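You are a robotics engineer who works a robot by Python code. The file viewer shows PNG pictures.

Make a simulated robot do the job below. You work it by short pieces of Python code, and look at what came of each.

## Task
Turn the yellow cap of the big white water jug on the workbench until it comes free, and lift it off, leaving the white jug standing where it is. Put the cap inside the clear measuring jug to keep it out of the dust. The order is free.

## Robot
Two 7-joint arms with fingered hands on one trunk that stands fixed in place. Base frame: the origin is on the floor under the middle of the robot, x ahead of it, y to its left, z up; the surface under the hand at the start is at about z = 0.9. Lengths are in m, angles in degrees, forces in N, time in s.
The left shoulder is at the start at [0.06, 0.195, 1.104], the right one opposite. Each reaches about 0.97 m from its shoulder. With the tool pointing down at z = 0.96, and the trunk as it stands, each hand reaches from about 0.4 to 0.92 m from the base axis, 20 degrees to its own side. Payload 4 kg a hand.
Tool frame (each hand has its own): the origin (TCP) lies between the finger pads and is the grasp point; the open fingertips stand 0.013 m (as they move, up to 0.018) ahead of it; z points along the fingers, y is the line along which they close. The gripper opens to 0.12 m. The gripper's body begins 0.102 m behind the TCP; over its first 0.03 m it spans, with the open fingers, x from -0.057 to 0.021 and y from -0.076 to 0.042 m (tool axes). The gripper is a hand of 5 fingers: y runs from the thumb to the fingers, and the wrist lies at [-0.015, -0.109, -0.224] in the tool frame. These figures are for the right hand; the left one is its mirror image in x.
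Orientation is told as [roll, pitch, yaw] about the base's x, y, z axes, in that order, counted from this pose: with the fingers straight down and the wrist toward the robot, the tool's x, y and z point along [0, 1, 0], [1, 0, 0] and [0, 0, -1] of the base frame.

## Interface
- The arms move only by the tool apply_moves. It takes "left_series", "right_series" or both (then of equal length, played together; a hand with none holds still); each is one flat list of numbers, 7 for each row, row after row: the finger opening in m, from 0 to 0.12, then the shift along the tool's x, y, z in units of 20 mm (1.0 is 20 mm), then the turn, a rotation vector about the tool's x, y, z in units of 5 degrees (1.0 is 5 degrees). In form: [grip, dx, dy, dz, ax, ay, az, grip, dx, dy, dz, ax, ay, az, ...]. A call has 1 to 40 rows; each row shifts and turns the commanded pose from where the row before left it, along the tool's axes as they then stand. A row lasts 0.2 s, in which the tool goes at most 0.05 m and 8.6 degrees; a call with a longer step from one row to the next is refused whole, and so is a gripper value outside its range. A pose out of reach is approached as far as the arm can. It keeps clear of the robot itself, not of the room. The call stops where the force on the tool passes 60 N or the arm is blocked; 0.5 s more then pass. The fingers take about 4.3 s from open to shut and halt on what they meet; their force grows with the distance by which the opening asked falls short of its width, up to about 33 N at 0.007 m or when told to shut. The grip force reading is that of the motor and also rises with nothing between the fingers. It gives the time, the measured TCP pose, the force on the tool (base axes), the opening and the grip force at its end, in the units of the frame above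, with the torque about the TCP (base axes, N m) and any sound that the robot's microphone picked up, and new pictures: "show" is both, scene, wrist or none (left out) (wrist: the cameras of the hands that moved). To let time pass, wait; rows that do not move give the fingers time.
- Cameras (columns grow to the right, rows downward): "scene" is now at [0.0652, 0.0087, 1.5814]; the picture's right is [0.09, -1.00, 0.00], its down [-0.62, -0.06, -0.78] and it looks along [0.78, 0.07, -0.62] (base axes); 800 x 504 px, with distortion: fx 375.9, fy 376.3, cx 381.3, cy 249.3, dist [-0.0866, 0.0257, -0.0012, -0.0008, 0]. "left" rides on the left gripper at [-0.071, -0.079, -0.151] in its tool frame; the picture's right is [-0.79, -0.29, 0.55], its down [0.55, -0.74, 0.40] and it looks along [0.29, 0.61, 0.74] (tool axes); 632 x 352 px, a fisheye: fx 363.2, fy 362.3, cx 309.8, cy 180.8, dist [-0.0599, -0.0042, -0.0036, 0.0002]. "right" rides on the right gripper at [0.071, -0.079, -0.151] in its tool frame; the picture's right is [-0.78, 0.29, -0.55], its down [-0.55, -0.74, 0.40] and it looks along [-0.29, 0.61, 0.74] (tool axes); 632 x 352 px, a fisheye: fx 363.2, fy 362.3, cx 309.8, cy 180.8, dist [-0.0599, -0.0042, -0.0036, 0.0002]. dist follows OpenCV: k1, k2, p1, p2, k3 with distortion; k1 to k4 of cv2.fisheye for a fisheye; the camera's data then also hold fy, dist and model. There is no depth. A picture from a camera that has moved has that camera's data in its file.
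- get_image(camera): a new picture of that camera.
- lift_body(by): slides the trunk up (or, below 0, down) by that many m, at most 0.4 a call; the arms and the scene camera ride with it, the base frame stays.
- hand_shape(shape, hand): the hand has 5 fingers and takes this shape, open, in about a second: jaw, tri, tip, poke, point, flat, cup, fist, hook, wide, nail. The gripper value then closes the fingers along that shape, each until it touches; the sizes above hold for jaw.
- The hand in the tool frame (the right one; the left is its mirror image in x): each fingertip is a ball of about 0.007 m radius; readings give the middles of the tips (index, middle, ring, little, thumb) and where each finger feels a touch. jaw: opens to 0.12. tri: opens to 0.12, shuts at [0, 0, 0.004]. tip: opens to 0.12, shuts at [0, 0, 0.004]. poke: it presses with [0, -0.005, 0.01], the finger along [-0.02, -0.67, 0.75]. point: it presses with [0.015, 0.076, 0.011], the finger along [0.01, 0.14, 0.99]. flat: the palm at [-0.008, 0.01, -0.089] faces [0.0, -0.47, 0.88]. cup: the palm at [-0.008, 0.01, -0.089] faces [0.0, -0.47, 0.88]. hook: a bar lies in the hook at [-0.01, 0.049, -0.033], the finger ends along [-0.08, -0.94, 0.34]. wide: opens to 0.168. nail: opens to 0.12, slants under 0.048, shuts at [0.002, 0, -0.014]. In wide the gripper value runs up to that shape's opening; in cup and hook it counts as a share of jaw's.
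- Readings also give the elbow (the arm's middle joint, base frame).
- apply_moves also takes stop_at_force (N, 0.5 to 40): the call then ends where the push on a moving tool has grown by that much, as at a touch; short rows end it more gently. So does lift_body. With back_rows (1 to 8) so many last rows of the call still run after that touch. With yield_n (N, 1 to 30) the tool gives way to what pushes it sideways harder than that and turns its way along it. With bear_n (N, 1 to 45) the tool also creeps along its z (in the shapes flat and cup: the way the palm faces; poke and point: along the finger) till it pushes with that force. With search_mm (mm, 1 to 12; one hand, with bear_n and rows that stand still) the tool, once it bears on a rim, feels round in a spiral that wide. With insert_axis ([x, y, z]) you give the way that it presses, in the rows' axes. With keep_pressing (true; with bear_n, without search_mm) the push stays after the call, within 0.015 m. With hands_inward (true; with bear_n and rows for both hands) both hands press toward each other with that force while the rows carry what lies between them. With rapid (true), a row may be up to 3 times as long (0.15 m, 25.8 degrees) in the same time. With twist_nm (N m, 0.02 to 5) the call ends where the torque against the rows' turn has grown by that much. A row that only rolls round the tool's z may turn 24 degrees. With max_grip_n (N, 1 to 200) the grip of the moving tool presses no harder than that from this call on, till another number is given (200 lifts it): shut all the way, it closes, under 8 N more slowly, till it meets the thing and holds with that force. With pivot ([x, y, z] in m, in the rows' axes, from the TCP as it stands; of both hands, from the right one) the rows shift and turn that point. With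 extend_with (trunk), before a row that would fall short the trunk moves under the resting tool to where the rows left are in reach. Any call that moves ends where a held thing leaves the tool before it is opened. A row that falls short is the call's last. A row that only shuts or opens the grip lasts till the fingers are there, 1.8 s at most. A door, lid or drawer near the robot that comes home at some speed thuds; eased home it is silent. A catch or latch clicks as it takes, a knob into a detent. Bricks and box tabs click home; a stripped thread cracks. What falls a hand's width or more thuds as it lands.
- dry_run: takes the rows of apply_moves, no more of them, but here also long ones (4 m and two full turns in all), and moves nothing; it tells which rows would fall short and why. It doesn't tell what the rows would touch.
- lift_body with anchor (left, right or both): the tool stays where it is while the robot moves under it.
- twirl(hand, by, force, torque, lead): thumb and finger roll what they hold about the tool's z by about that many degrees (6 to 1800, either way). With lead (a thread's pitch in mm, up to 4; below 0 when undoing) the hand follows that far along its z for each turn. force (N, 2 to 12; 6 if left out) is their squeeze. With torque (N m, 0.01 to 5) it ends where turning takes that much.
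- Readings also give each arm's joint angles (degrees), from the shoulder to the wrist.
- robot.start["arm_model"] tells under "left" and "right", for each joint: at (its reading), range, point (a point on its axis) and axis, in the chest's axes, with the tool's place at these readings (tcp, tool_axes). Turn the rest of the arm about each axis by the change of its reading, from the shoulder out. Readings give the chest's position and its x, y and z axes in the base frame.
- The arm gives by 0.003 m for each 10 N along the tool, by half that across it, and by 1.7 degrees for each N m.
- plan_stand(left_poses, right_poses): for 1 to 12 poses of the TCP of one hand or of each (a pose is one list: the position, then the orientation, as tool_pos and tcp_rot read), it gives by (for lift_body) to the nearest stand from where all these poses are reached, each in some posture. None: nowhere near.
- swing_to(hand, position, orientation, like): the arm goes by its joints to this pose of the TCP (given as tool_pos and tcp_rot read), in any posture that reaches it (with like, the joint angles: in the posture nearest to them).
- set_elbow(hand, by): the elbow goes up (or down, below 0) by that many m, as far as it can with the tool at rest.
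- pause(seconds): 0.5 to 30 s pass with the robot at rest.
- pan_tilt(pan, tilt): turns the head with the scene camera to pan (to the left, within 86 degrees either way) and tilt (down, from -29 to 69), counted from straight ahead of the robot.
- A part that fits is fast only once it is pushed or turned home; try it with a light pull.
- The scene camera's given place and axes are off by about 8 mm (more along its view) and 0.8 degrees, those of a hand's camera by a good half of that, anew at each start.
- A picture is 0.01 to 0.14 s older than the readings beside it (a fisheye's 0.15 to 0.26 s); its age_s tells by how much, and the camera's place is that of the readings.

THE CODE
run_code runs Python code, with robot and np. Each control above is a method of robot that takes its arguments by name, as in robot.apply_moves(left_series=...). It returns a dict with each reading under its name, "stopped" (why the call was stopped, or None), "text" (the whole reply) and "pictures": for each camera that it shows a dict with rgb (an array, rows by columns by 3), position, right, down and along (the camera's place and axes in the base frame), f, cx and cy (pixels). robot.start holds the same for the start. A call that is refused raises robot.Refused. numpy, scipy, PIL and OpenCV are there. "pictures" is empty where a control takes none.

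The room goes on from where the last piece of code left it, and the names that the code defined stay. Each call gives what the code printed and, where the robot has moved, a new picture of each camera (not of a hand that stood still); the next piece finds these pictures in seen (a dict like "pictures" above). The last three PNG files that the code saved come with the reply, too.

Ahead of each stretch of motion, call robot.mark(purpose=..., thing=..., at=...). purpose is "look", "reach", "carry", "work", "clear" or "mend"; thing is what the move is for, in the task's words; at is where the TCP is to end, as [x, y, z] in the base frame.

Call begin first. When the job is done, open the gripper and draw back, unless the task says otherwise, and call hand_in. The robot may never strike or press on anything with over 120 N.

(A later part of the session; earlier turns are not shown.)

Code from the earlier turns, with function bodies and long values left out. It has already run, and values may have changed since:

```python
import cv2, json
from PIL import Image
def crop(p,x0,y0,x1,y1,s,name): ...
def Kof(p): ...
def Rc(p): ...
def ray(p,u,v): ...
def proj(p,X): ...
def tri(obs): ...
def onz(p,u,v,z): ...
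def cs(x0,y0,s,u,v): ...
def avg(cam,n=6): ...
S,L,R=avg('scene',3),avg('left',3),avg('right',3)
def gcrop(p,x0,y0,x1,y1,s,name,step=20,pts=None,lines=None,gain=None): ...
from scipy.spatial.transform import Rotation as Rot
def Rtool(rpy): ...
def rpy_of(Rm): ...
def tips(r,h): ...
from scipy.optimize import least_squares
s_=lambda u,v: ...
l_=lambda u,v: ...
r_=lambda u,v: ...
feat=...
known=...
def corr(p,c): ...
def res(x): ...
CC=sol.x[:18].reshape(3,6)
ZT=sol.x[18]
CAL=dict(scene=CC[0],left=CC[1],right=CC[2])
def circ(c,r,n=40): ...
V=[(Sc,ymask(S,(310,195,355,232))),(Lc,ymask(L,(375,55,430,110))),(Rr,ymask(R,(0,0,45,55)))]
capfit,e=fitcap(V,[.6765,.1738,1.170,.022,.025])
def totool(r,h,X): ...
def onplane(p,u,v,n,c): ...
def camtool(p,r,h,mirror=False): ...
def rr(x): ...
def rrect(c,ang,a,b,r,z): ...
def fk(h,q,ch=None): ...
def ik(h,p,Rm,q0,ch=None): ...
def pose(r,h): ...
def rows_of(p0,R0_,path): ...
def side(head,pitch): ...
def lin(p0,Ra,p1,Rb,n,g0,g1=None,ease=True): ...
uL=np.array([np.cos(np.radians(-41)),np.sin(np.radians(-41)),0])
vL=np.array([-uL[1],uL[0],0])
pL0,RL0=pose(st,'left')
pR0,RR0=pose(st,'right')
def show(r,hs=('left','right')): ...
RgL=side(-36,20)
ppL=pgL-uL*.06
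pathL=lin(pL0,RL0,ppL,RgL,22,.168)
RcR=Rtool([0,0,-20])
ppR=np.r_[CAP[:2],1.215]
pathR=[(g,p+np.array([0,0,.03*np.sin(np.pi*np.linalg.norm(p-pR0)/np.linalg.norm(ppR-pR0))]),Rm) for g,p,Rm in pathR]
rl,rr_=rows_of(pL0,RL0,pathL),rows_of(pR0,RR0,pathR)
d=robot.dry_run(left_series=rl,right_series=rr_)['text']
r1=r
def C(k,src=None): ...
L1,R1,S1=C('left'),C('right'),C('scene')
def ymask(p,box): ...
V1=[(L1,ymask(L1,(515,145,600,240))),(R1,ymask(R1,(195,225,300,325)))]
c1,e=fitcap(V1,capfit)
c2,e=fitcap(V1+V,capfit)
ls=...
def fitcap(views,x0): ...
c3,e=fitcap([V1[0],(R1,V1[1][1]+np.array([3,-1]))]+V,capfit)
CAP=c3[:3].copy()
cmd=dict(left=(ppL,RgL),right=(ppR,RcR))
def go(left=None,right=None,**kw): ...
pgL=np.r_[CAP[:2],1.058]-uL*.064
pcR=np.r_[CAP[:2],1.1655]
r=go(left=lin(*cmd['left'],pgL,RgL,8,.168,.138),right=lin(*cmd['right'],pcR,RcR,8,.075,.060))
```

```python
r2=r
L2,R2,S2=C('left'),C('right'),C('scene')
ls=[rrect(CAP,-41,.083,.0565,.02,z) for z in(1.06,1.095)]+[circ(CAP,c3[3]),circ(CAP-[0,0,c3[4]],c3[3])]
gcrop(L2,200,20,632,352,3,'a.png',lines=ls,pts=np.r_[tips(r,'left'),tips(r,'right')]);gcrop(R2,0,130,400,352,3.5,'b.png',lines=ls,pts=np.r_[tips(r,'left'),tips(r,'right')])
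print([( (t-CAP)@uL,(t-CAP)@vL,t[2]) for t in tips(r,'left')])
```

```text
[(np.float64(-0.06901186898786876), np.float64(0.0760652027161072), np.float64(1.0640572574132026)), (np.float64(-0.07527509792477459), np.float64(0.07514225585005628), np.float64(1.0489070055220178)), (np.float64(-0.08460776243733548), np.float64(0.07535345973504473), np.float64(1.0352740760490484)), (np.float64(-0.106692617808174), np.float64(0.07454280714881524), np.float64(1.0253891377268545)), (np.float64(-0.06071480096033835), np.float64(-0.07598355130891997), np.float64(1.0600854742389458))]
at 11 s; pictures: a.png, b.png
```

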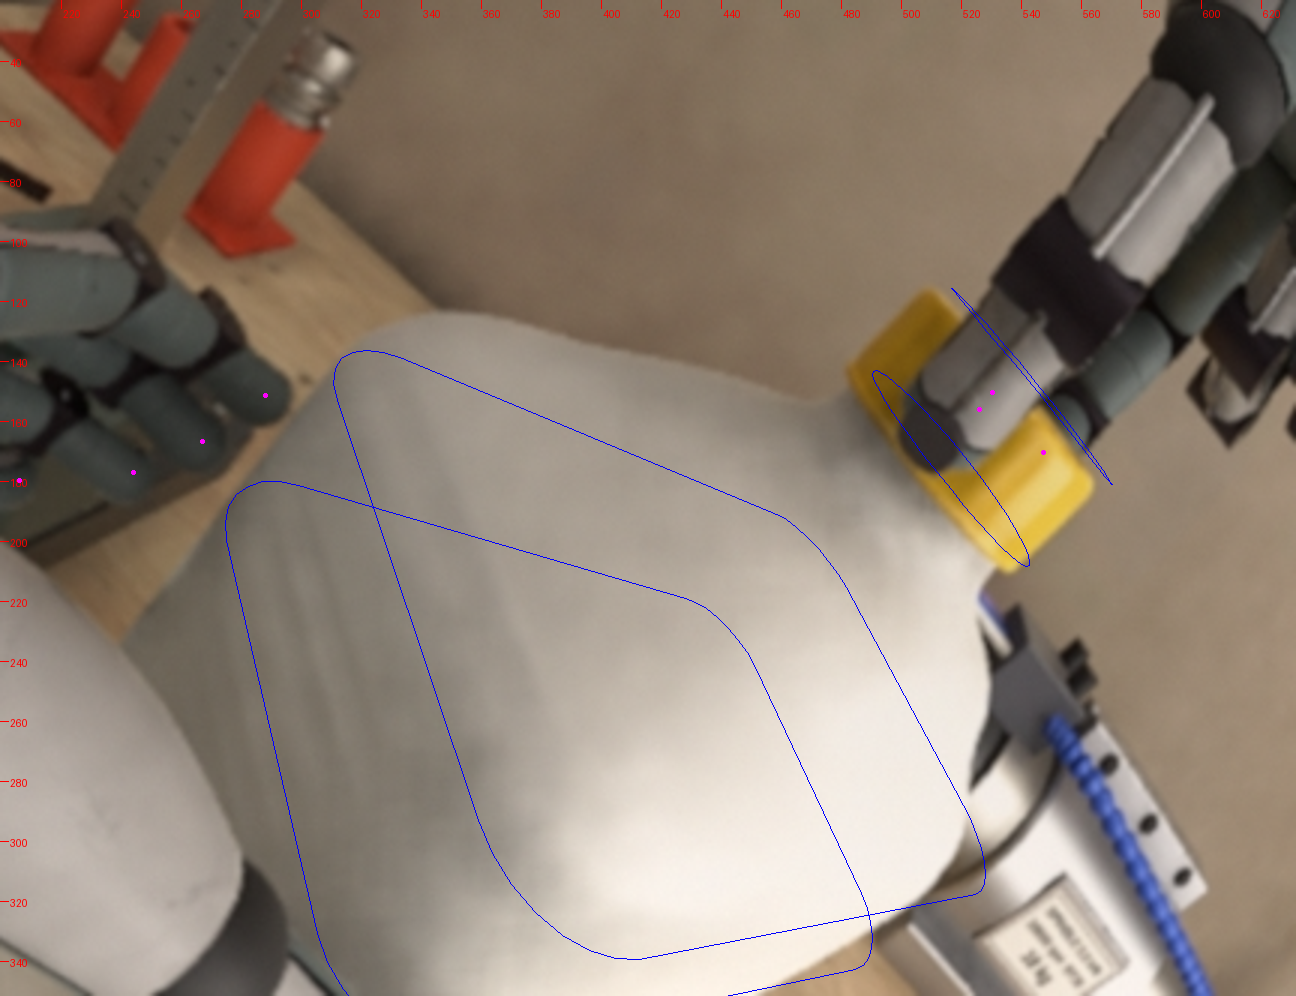

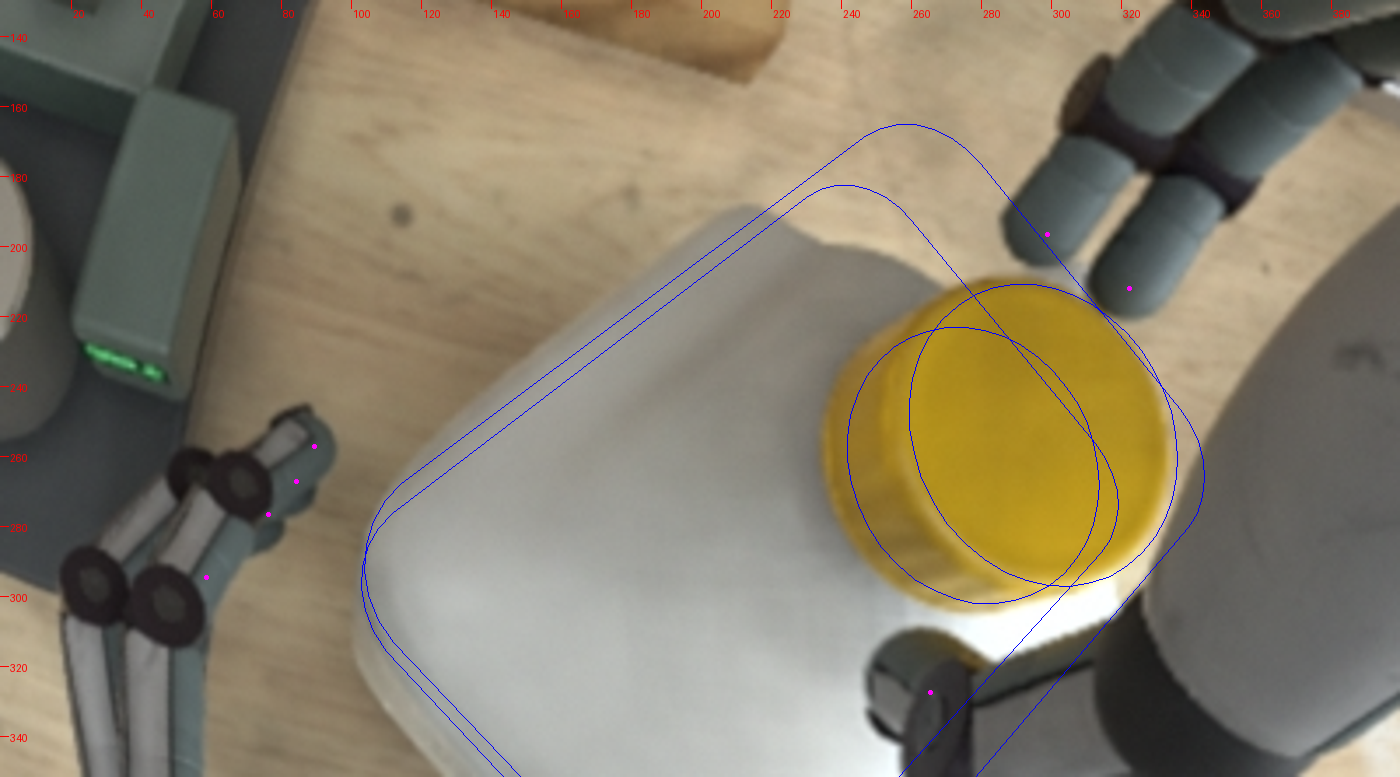

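```python
def ymask2(p,box,stepn=16):
    x0,y0,x1,y1=box
    a=cv2.resize(cv2.GaussianBlur(p['rgb'][y0:y1,x0:x1].astype(float),(0,0),.6),None,fx=6,fy=6,interpolation=cv2.INTER_CUBIC)
    m=(a[...,0]+a[...,1])/2-a[...,2]
    sat=m/(a[...,0]+1)
    loc=cv2.dilate(m,np.ones((43,43)));lo=cv2.erode(m,np.ones((43,43)))
    core=cv2.dilate((sat>.5).astype(np.uint8),np.ones((37,37)))
    mm=(((m>(loc+lo)/2)|(sat>.55))&(core>0)&(sat>.15)).astype(np.uint8)
    c=max(cv2.findContours(mm,cv2.RETR_EXTERNAL,cv2.CHAIN_APPROX_NONE)[0],key=cv2.contourArea)[:,0]
    c=c[::max(1,len(c)//40)]
    return np.array([cs(x0,y0,6,*q) for q in c])
raw=dict(S=(S,0),L=(L,1),R=(R,2))
def uncorr(p,c):
    M2=Rc(p);M=M2@Rot.from_rotvec(c[3:]).as_matrix().T;q=dict(p);q['position']=p['position']-M@c[:3];q['right'],q['down'],q['along']=M.T;return q
raw.update(L1=(uncorr(L1,CC[1]),1),R1=(uncorr(R1,CC[2]),2),L2=(uncorr(L2,CC[1]),1),R2=(uncorr(R2,CC[2]),2),S1=(uncorr(S1,CC[0]),0))
sil=dict(S=ymask2(S,(310,195,355,232)),L=ymask2(L,(375,55,430,110)),R=ymask2(R,(0,0,45,55)),L1=ymask2(L1,(515,145,600,240)),R1=ymask2(R1,(195,225,300,320)),R2=ymask2(R2,(225,198,345,309)),L2=ymask2(L2,(475,105,575,220)))
k=sil['L2'];sil['L2']=k[((k[:,1]<150)&(k[:,0]+k[:,1]<636))|(k[:,1]>182)]
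a1=lambda u,v:cs(240,60,3.5,u,v);b1=lambda u,v:cs(0,130,3.5,u,v);a2=lambda u,v:cs(200,20,3,u,v)
feat2=[(t,dict(o)) for t,o in feat]
feat2[11][1]['L1']=a1(1176,755);feat2[12][1]['L1']=a1(1217,819);feat2[13][1]['L1']=a1(1253,877)
feat2[14][1].update(L1=a1(436,435),R1=(132.3,111),R2=(139.5,89.3))
feat2.append((1,dict(L1=a1(261,635),R1=b1(392,266),R2=b1(401,215))))
del feat2[16]
t1l,t1r,t2l,t2r=tips(r1,'left'),tips(r1,'right'),tips(r2,'left'),tips(r2,'right')
known2=known+[('R1',t1r[0],b1(1057,191)),('R1',t1r[1],b1(1140,245)),('R2',t2r[0],b1(1043,225)),('R2',t2r[1],b1(1129,278)),('R2',t2l[0],b1(305,445)),
 ('L1',t1r[0],a1(1232,272)),('L1',t1r[1],a1(1277,333)),('L1',t1l[0],a1(106,232)),('L2',t2l[0],a2(258,393)),('L2',t2l[1],a2(197,440))]
X0=np.array([tri([(corr(raw[k][0],CC[raw[k][1]]),*uv) for k,uv in o.items()])[0] for t,o in feat2])
keys=list(raw)
def res(x):
    C_=x[:18].reshape(3,6);zt=x[18];cp=x[19:25];D=x[25:25+6*len(keys)].reshape(-1,6);X=x[25+6*len(keys):].reshape(-1,3);r=[]
    cc={k:corr(raw[k][0],C_[raw[k][1]]+D[i]) for i,k in enumerate(keys)}
    for (t,o),Xi in zip(feat2,X):
        for k,uv in o.items(): r+=list((proj(cc[k],Xi)[0]-uv)/0.5)
        if t: r.append((Xi[2]-zt)/0.0005)
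    for k,Xi,uv in known2: r+=list((proj(cc[k],Xi)[0]-uv)/(1.0 if k=='S' else 1.8))
    ring=np.r_[circ(cp[:3],cp[3],40),circ([cp[0],cp[1],cp[2]-cp[4]],cp[5],40)]
    for k,c in sil.items():
        h=cv2.convexHull(proj(cc[k],ring).astype(np.float32));r+=[cv2.pointPolygonTest(h,(float(u),float(v)),True)/1.2 for u,v in c]
    r+=list(C_[0]/np.array([.008,.008,.012,.014,.014,.014]))
    for i in (1,2): r+=list(C_[i]/np.array([.004,.004,.006,.008,.008,.008]))
    r+=list((D/np.array([.0005]*3+[.0015]*3)).ravel())
    return np.array(r)
x0=np.r_[CC.ravel(),ZT,CAP,.0225,.021,.023,np.zeros(6*len(keys)),X0.ravel()]
def J(x):
    f=res(x);return np.array([(res(x+1e-4*e)-f)/1e-4 for e in np.eye(len(x))]).T
sol=least_squares(res,x0,jac=J,loss='soft_l1',max_nfev=15,x_scale=.001)
print(sol.x[:18].reshape(3,6),sol.x[18],sol.x[19:25],sol.cost,len(sol.fun));print(sol.x[25:25+6*len(keys)].reshape(-1,6))
CC2=sol.x[:18].reshape(3,6);cp=sol.x[19:25]
print('cap in right tool',totool(r2,'right',cp[:3]))
ls=[rrect(cp[:3],-41,.083,.0565,.02,z) for z in(1.06,1.095)]+[circ(cp[:3],cp[3]),circ(cp[:3]-[0,0,cp[4]],cp[5])]
gcrop(corr(raw['L2'][0],CC2[1]),200,20,632,352,3,'a.png',lines=ls,pts=np.r_[t2l,t2r]);gcrop(corr(raw['R2'][0],CC2[2]),0,130,400,352,3.5,'b.png',lines=ls,pts=np.r_[t2l,t2r])
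```

```text
[[-0.0041  0.0052 -0.0098 -0.0137 -0.0078  0.0029]
 [ 0.0007 -0.0016  0.0014 -0.0075 -0.0024  0.0008]
 [ 0.0043  0.0038  0.0032 -0.0031 -0.0011 -0.006 ]] 0.9018575121274522 [0.6752 0.1744 1.1713 0.0226 0.021  0.0228] 170.51293103559482 497
[[-0.      0.     -0.     -0.0001 -0.0001  0.    ]
 [ 0.     -0.0001  0.0003 -0.0007 -0.0005  0.0007]
 [-0.0001 -0.     -0.0004  0.     -0.0008  0.0001]
 [-0.0007  0.0006 -0.0001  0.0001 -0.0003 -0.    ]
 [ 0.0004 -0.0005  0.0006  0.0004  0.0011 -0.0003]
 [ 0.0006 -0.0005 -0.0001  0.0003  0.0008 -0.0006]
 [-0.0002  0.0008 -0.0001 -0.0005 -0.0002 -0.    ]
 [ 0.      0.     -0.     -0.     -0.     -0.    ]]
cap in right tool [ 0.001   0.0019 -0.0036]
at 11 s; pictures: a.png, b.png
```

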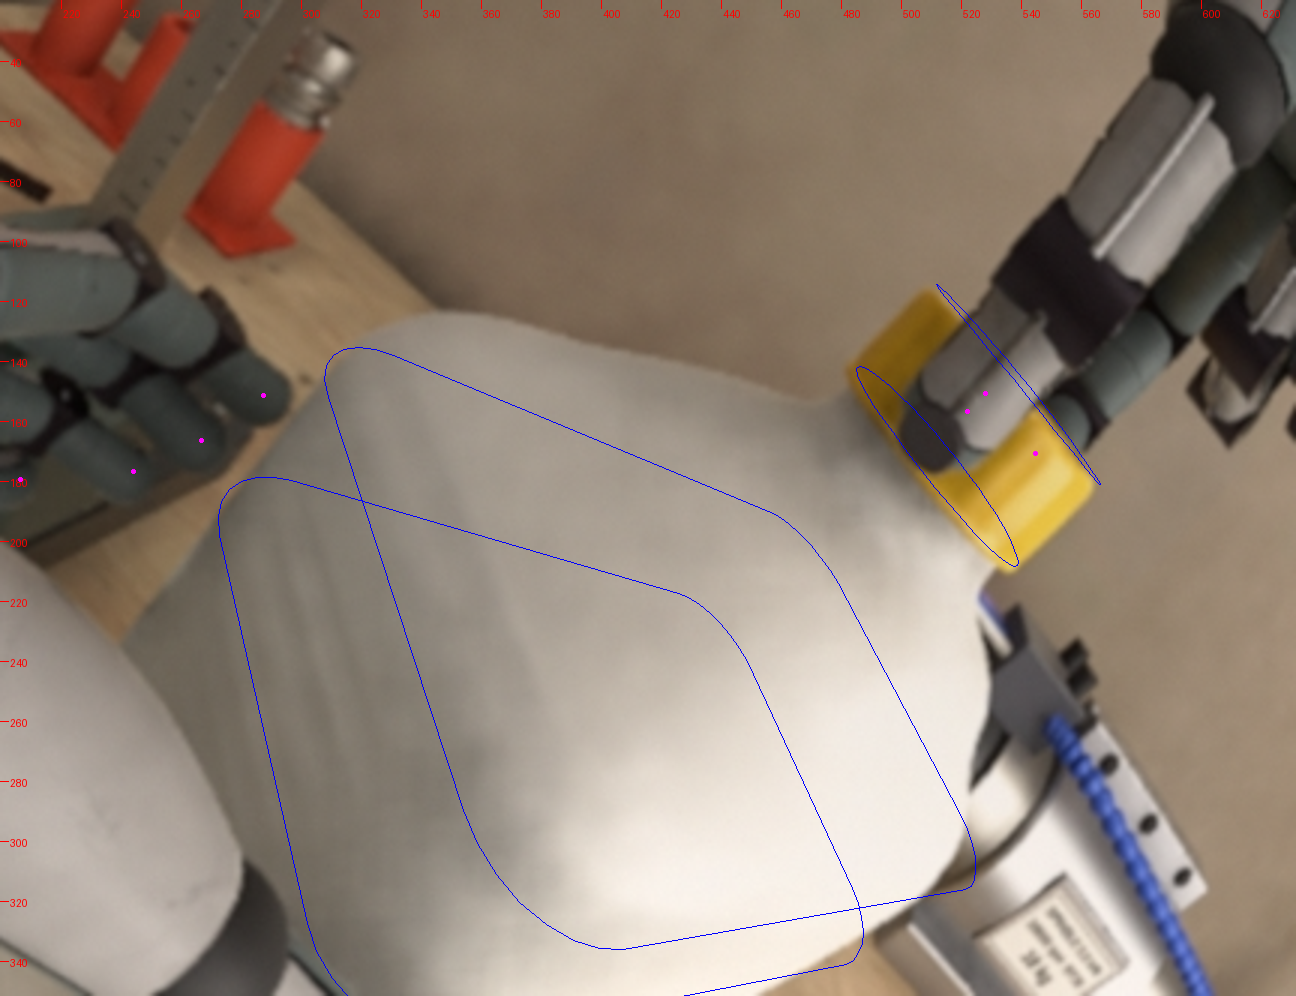

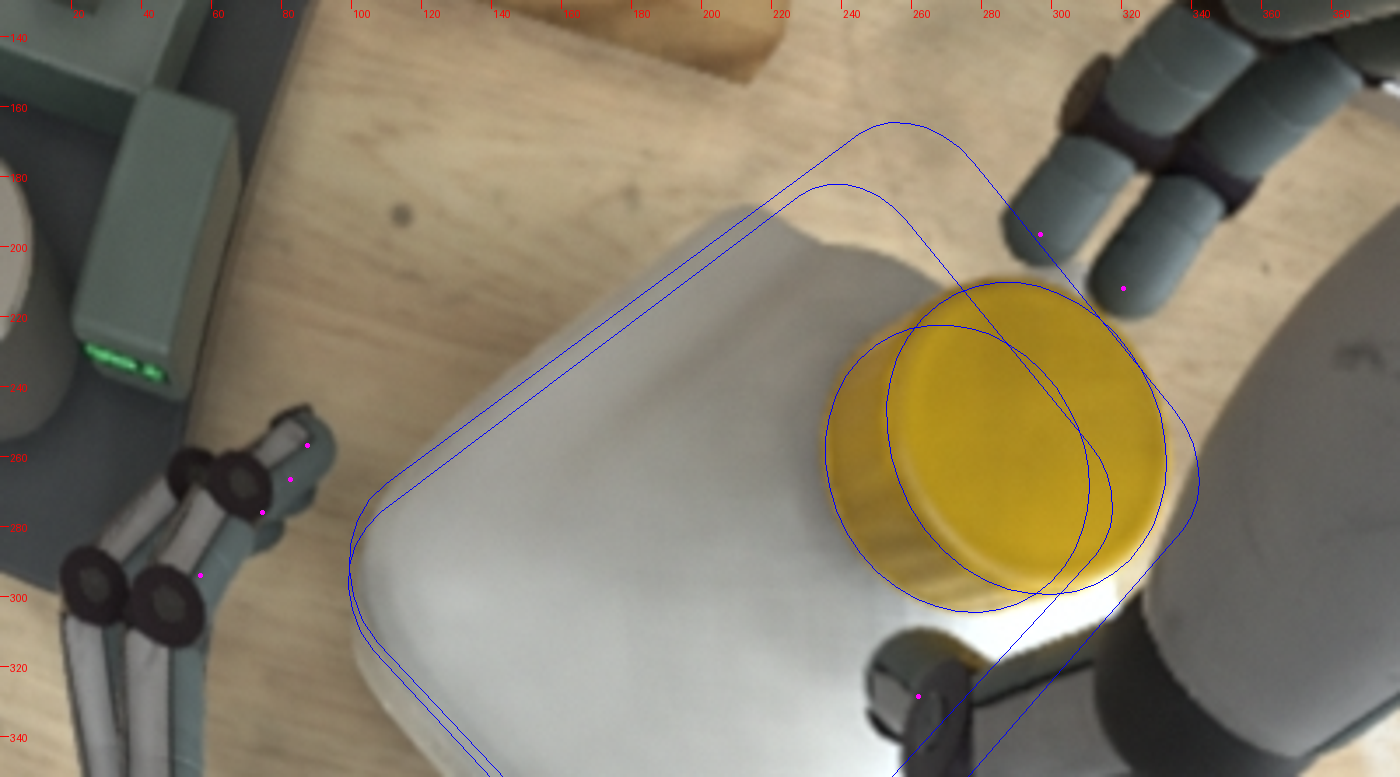

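```python
CAL=dict(scene=CC2[0],left=CC2[1],right=CC2[2]);CAP=cp[:3].copy()
cmd['right']=pose(r2,'right')
pcR=np.r_[CAP[:2],1.1655];pg2=pgL+uL*.005
robot.mark(purpose='reach',thing='big white water jug',at=[float(x) for x in pg2])
r=go(left=lin(*cmd['left'],pg2,RgL,3,.138,.125)+[(.09,pg2,RgL)]*4,right=lin(*cmd['right'],pcR,RcR,3,.060,.056)+[(.056,pcR,RcR)]*4,max_grip_n=20)
print(r['text'])
print([np.array([(t-CAP)@uL,(t-CAP)@vL,t[2]]) for t in tips(r,'left')])
```

```text
clock: 12.8
left_tool_pos: [0.6303, 0.2126, 1.0593]
left_tcp_rot: [-69.8, -0.2, 53.9]
left_force: [-0.7, 1.1, -0.3]
left_mean force: [-1.37, 0.64, 0.62]
left_torque: [0.03, -0.04, -0.07]
left_finger_gap: 0.1073
left_gripper_force: 20.0
left_shape: wide
left_fingertips: [[-0.0061, 0.061, 0.005], [0.0109, 0.061, 0.0056], [0.0284, 0.0582, -0.0002], [0.0436, 0.055, -0.0149], [-0.0003, -0.0625, 0.0032]]
left_touch: [[-0.0059, 0.0569, 0.0049], [0.0112, 0.0561, 0.0056], [0.0274, 0.0546, 0.0018], -, [-0.001, -0.0533, -0.0101]]
left_joint angles: [10.5, 14.9, 14.2, 133.9, 16.5, -46.1, 44.2]
left_elbow: [0.1843, 0.324, 1.411]
right_tool_pos: [0.6759, 0.1738, 1.1641]
right_tcp_rot: [0.1, 0.1, -19.8]
right_force: [-0.5, -0.6, -0.3]
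right_mean force: [-0.02, -0.33, 0.04]
right_torque: [0.0, 0.0, 0.03]
right_finger_gap: 0.0566
right_gripper_force: 0.0
right_shape: tri
right_fingertips: [[0.0084, 0.0353, 0.0047], [-0.0087, 0.0348, 0.0038], [-0.0248, -0.0105, -0.0659], [-0.0366, -0.0106, -0.0726], [0.0, -0.0367, 0.0048]]
right_joint angles: [-29.2, 62.7, 41.9, 50.4, -83.5, 88.9, 80.2]
right_elbow: [0.3322, -0.0733, 1.2973]
left joints allow a turn about the tool's z of: [320.0, -30.0]
right joints allow a turn about the tool's z of: [10.0, -100.0]
trunk travel left (down, up): [-0.526, 0.064]
chest position: [0.003, 0.0017, 1.1045]
chest axes: [[1.0, 0.0, -0.002], [0.0, 1.0, -0.0013], [0.002, 0.0013, 1.0]]
head pan, tilt: [5.1, 38.4]
[array([-0.0574,  0.0607,  1.0635]), array([-0.0627,  0.0603,  1.0473]), array([-0.0739,  0.0566,  1.0329]), array([-0.0926,  0.0518,  1.0237]), array([-0.0505, -0.0626,  1.0583])]
at 13 s; pictures: scene, right, left
```

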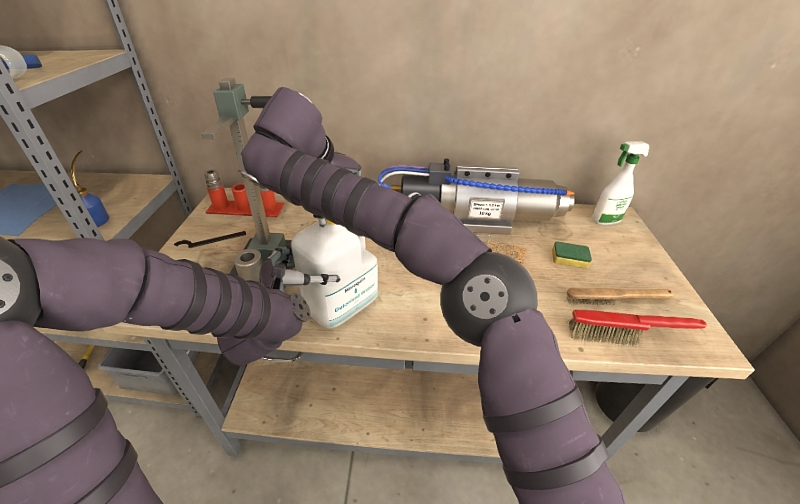

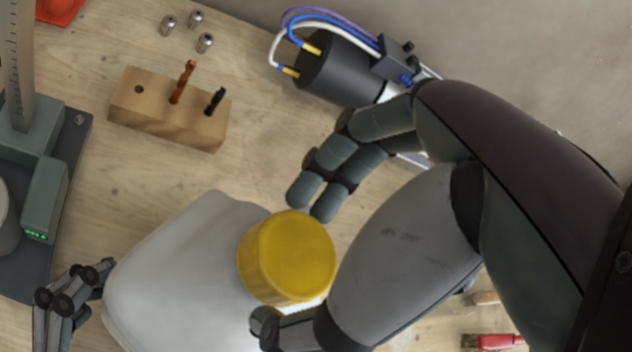

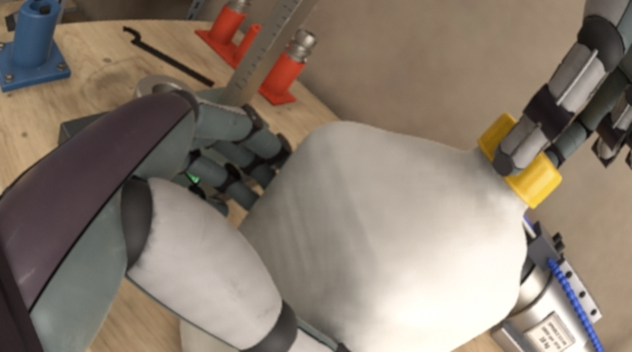

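```python
cmd['right']=(np.array([0.6759,0.1738,1.1638]),RcR)
pcR=np.r_[CAP[:2],1.1645]
robot.mark(purpose='reach',thing='yellow cap',at=[float(x) for x in pcR])
r=go(right=[(.05,pcR,RcR)]+[(.03,pcR,RcR)]*3,max_grip_n=200)
print(r['text'])
```

```text
clock: 14.7
left_tool_pos: [0.6302, 0.2126, 1.0594]
left_tcp_rot: [-70.0, -0.2, 53.9]
left_force: [0.0, 0.5, 0.2]
left_mean force: [-0.07, 0.35, 0.2]
left_torque: [0.09, -0.1, -0.07]
left_finger_gap: 0.1072
left_gripper_force: 20.1
left_shape: wide
left_fingertips: [[-0.0061, 0.061, 0.005], [0.0109, 0.061, 0.0056], [0.0284, 0.0582, -0.0002], [0.0436, 0.055, -0.0149], [-0.0003, -0.0625, 0.0032]]
left_touch: [[-0.0051, 0.0571, 0.0043], [0.0116, 0.0562, 0.0052], [0.0272, 0.0541, 0.0026], -, [-0.001, -0.0543, -0.0111]]
left_joint angles: [10.5, 14.9, 14.2, 133.9, 16.5, -46.1, 44.2]
left_elbow: [0.1843, 0.324, 1.411]
right_tool_pos: [0.6769, 0.1751, 1.1656]
right_tcp_rot: [0.1, 0.2, -20.0]
right_force: [-0.3, 2.0, 0.7]
right_mean force: [-1.4, 1.46, -0.16]
right_torque: [-0.01, -0.01, 0.01]
right_finger_gap: 0.0349
right_gripper_force: 24.2
right_shape: tri
right_fingertips: [[0.0077, 0.0256, 0.0046], [-0.009, 0.0272, 0.0042], [-0.0241, -0.006, -0.0778], [-0.0373, -0.0066, -0.0836], [0.0003, -0.0283, 0.0037]]
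right_touch: [[0.007, 0.0229, 0.0038], [-0.0084, 0.0233, 0.0037], -, -, [-0.0001, -0.0234, 0.004]]
right_joint angles: [-29.2, 62.6, 41.9, 50.5, -83.5, 89.0, 80.4]
right_elbow: [0.3322, -0.0733, 1.2973]
right joints allow a turn about the tool's z of: [10.0, -90.0]
trunk travel left (down, up): [-0.526, 0.064]
chest position: [0.003, 0.0019, 1.1045]
chest axes: [[1.0, 0.0, -0.002], [0.0, 1.0, -0.0014], [0.002, 0.0014, 1.0]]
head pan, tilt: [5.1, 38.4]
at 15 s; pictures: scene, right
```

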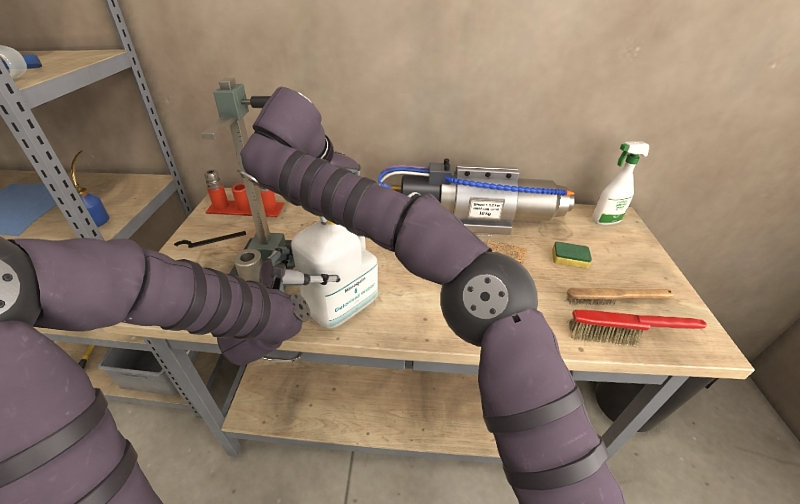

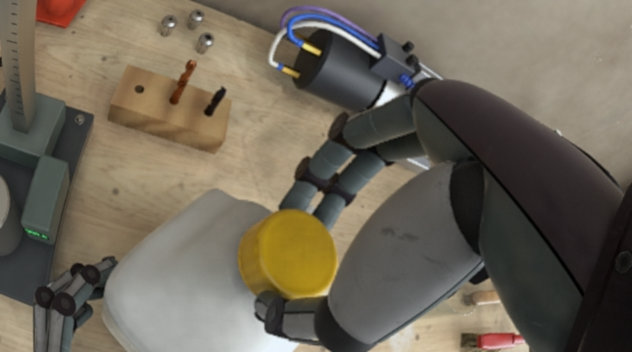

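```python
Sref=seen['scene'];Lref=robot.get_image(camera='left')['pictures']['left'];Rref=seen['right']
robot.mark(purpose='work',thing='yellow cap',at=[float(x) for x in pcR])
path=[(0,pcR,RcR)]+[(0,pcR,Rtool([0,0,y])) for y in(-18,-15,-11,-6,-1,4)]
r=go(right=path,twist_nm=2.0)
print(r['text'])
Ln=robot.get_image(camera='left')['pictures']['left'];Rn=robot.get_image(camera='right')['pictures']['right']
def pair(a,b,box,s,name):
    x0,y0,x1,y1=box;im=np.concatenate([a['rgb'][y0:y1,x0:x1],b['rgb'][y0:y1,x0:x1]],1);Image.fromarray(im).resize((im.shape[1]*s,im.shape[0]*s),Image.BICUBIC).save(name)
pair(Lref,Ln,(450,80,600,240),5,'a.png');pair(Rref,Rn,(220,170,370,345),5,'b.png')
```

```text
clock: 16.8
left_tool_pos: [0.6298, 0.2126, 1.0592]
left_tcp_rot: [-69.7, -0.2, 54.9]
left_force: [-2.1, -1.2, 0.3]
left_torque: [0.13, -0.01, 0.56]
left_finger_gap: 0.1145
left_gripper_force: 19.8
left_shape: wide
left_fingertips: [[-0.0053, 0.0606, 0.0049], [0.0109, 0.061, 0.0056], [0.0272, 0.0589, 0.0005], [0.0436, 0.055, -0.0149], [-0.0003, -0.0625, 0.0032]]
left_touch: [[-0.0045, 0.0564, 0.0049], [0.0103, 0.0556, 0.0046], [0.0269, 0.0538, 0.0014], -, [-0.0012, -0.0536, -0.0105]]
left_joint angles: [9.9, 14.9, 14.1, 133.8, 18.4, -46.8, 43.2]
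left_elbow: [0.1866, 0.3223, 1.4142]
right_tool_pos: [0.6771, 0.1722, 1.1658]
right_tcp_rot: [-0.5, 0.1, 2.1]
right_force: [0.8, -2.7, 0.0]
right_torque: [-0.06, -0.06, -0.82]
right_finger_gap: 0.0338
right_gripper_force: 32.8
right_shape: tri
right_fingertips: [[0.0067, 0.0279, 0.0052], [-0.0099, 0.0244, 0.004], [-0.0241, -0.006, -0.0778], [-0.0373, -0.0066, -0.0836], [0.01, -0.0279, 0.0037]]
right_touch: [[0.007, 0.0244, 0.005], [-0.0084, 0.0216, 0.007], -, -, [0.0102, -0.023, 0.0048]]
right_joint angles: [-21.3, 56.8, 46.3, 62.5, -81.1, 76.2, 64.9]
right_elbow: [0.3395, -0.1238, 1.3121]
right joints allow a turn about the tool's z of: [30.0, -70.0]
trunk travel left (down, up): [-0.526, 0.064]
chest position: [0.0016, 0.0007, 1.1038]
chest axes: [[1.0, -0.0001, -0.0019], [0.0001, 1.0, -0.0005], [0.0019, 0.0005, 1.0]]
head pan, tilt: [5.1, 38.4]
at 17 s; pictures: scene, right, left, a.png, b.png
```

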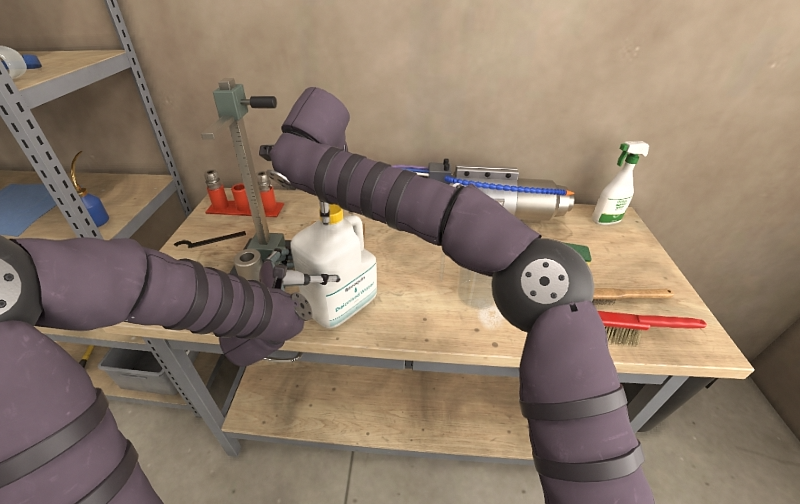

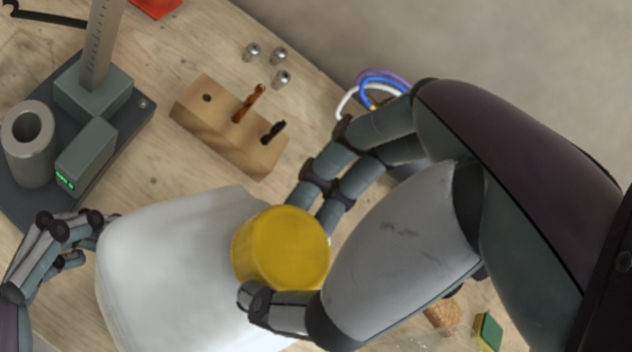

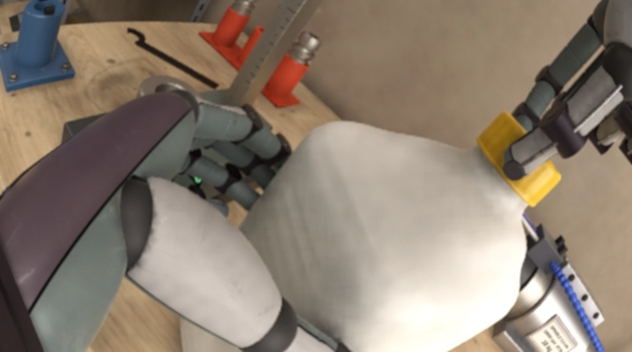

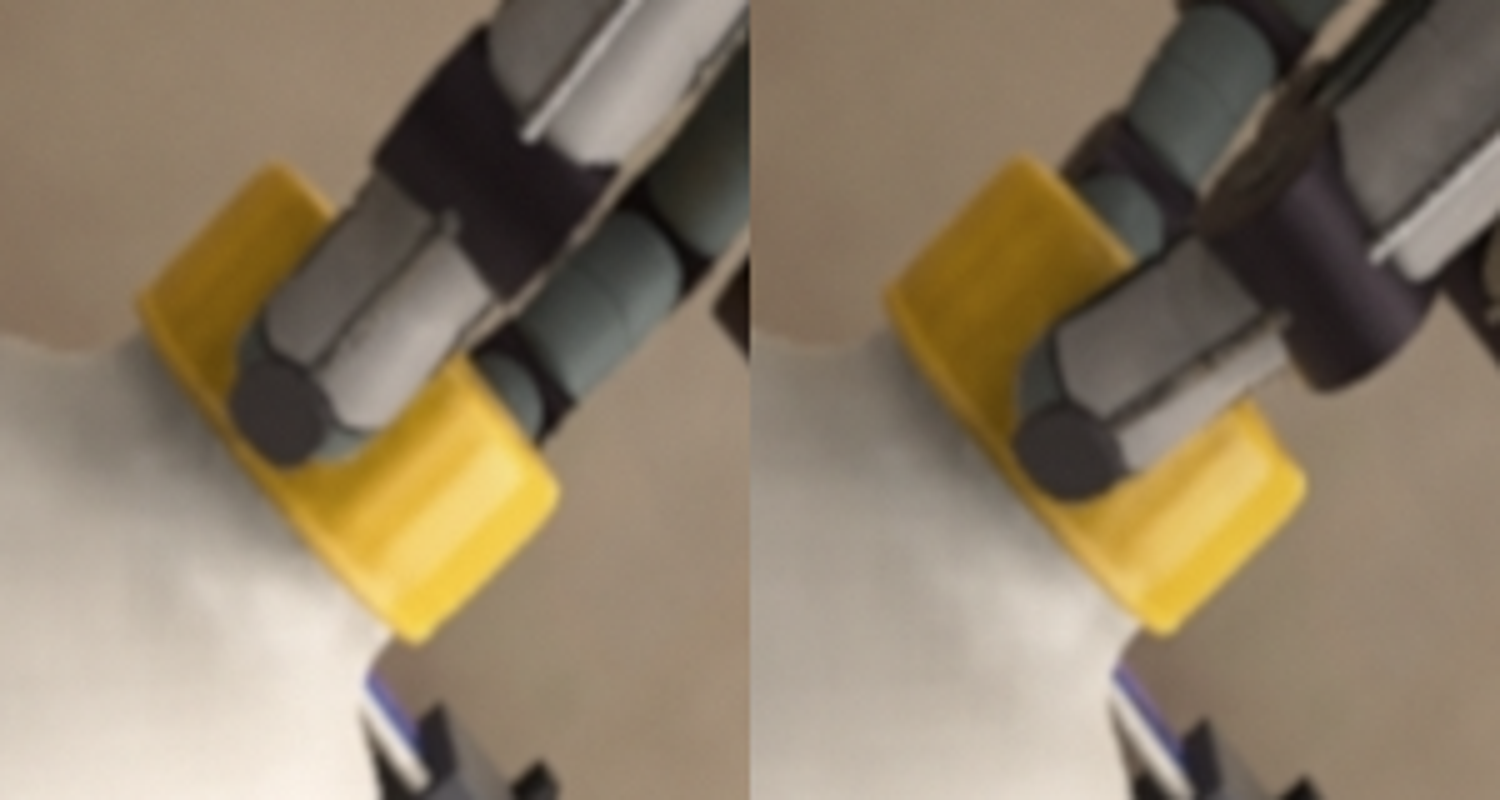

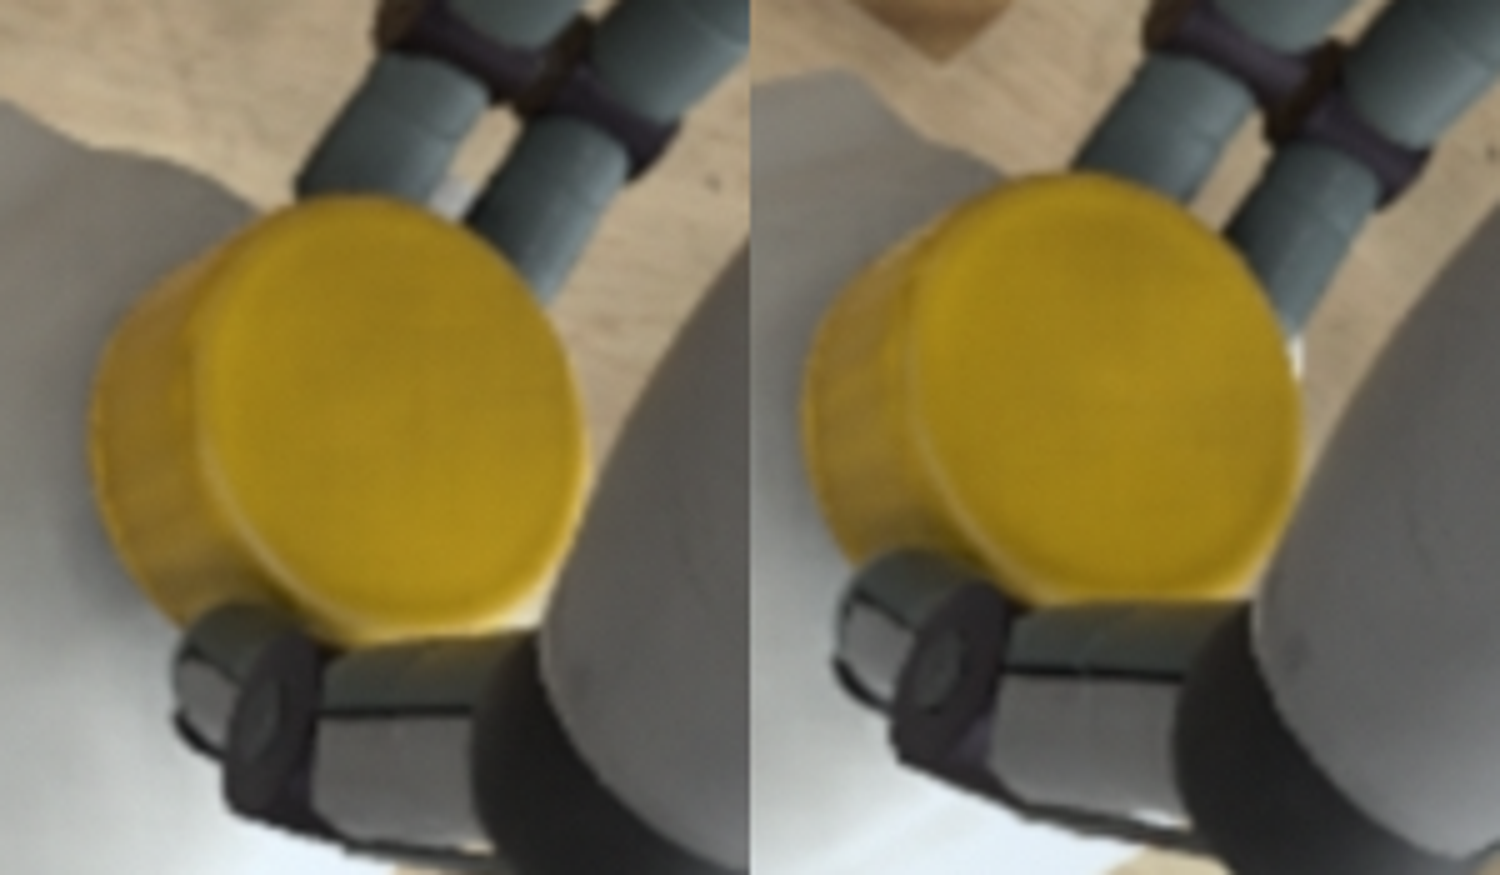

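```python
def brief(r):
    print('t',r['clock'],'stop',r['stopped'],[l for l in r['text'].split('\n') if 'sound' in l.lower() or 'heard' in l.lower()])
    for h in('right','left'):
        print(' ',h,r[h+'_tool_pos'],r[h+'_tcp_rot'],'F',r[h+'_force'],r.get(h+'_mean force'),'T',r[h+'_torque'],'gap',r[h+'_finger_gap'],r[h+'_gripper_force'])
    print('  tips',r['right_fingertips'],'\n  touch',r.get('right_touch'))
r=go(right=[(0,pcR,Rtool([0,0,y])) for y in(8,13,18,22)],twist_nm=1.2)
brief(r)
Ln2=robot.get_image(camera='left')['pictures']['left'];Rn2=robot.get_image(camera='right')['pictures']['right']
pair(Ln,Ln2,(450,80,600,240),5,'a.png');pair(Rn,Rn2,(220,170,370,345),5,'b.png')
```

```text
t 18.3 stop None []
  right [0.6735, 0.1796, 1.1657] [0.2, -0.7, 21.9] F [-1.0, 6.5, -0.5] None T [0.17, -0.17, 0.06] gap 0.0316 33.2
  left [0.6298, 0.2134, 1.0588] [-70.1, -0.2, 54.6] F [0.0, -0.5, 0.4] None T [0.18, -0.08, 0.35] gap 0.1146 19.7
  tips [[0.0111, 0.0235, 0.0038], [-0.0069, 0.0291, 0.005], [-0.0241, -0.006, -0.0778], [-0.0373, -0.0066, -0.0836], [-0.0128, -0.0251, 0.0017]] 
  touch [[0.0071, 0.0207, 0.004], [-0.0063, 0.0257, 0.0048], None, None, [-0.0123, -0.0198, 0.0018]]
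at 18 s; pictures: scene, right, a.png, b.png
```

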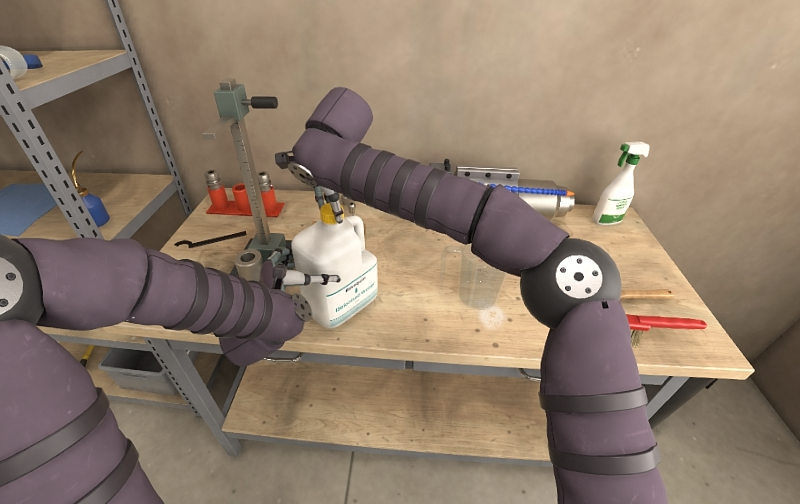

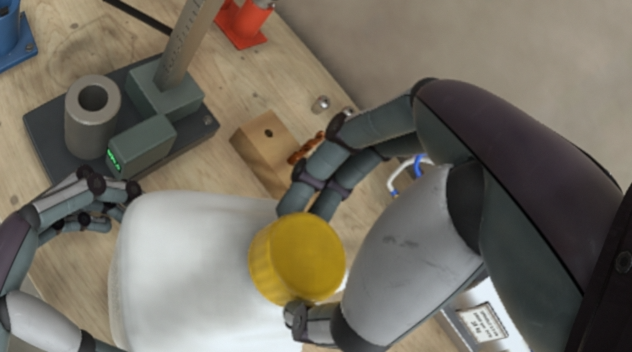

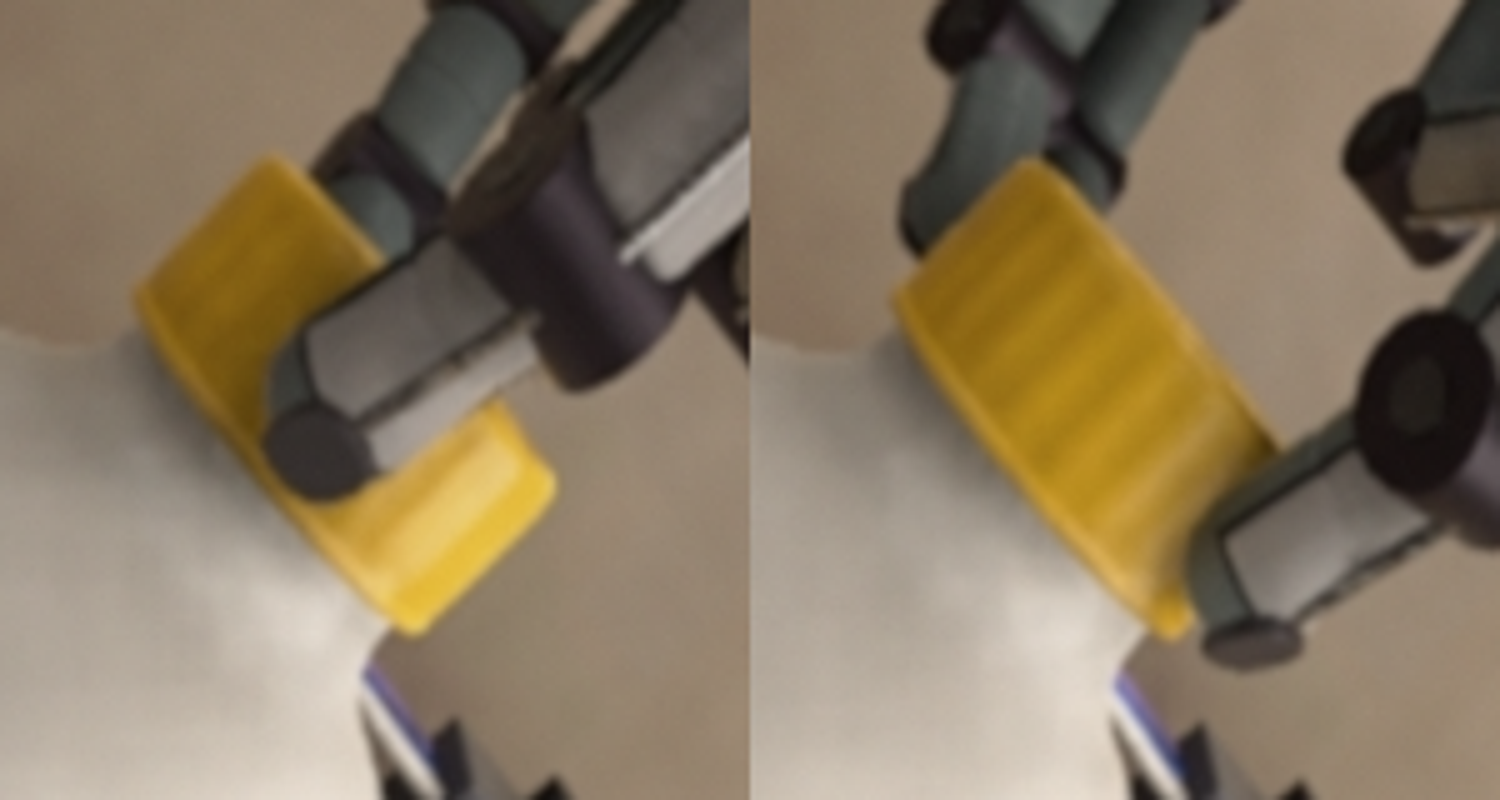

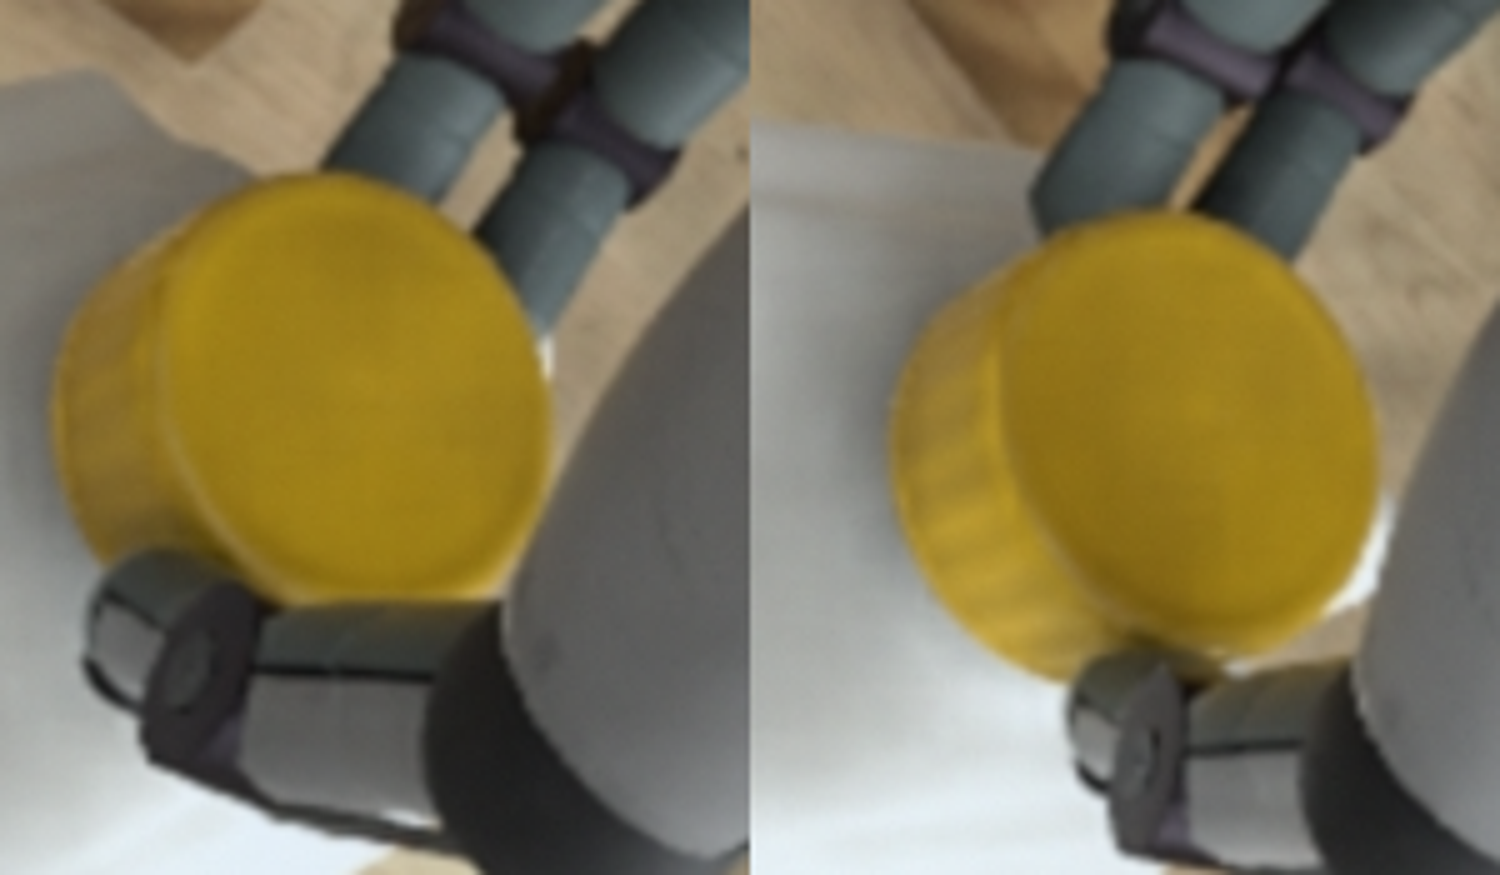

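```python
up=np.array([0,0,1.])
r=go(right=lin(*cmd['right'],pcR+up*.001,Rtool([0,0,72]),6,0.03),max_grip_n=9,twist_nm=1.0)
brief(r);print(r['right_joint angles'])
Ln3=robot.get_image(camera='left')['pictures']['left'];Rn3=robot.get_image(camera='right')['pictures']['right']
pair(Ln2,Ln3,(450,80,600,240),5,'a.png');pair(Rn2,Rn3,(220,170,370,345),5,'b.png')
```

```text
t 21.1 stop None []
  right [0.6771, 0.1752, 1.1669] [0.0, 0.0, 71.8] F [4.1, 2.1, 0.0] None T [0.0, 0.0, -0.06] gap 0.0404 8.3
  left [0.6298, 0.2133, 1.0588] [-70.0, -0.1, 54.6] F [-1.2, -0.2, 1.6] None T [0.13, -0.05, 0.37] gap 0.1146 19.7
  tips [[0.0086, 0.0274, 0.0048], [-0.0089, 0.0281, 0.0046], [-0.0241, -0.006, -0.0778], [-0.0373, -0.0066, -0.0836], [0.001, -0.028, 0.0037]] 
  touch [[0.0071, 0.023, 0.0047], [-0.0088, 0.0229, 0.0035], None, None, [0.0005, -0.0223, 0.0042]]
[-14.2, 67.4, 73.6, 42.2, -63.1, 77.2, -19.3]
at 21 s; pictures: scene, right, a.png, b.png
```

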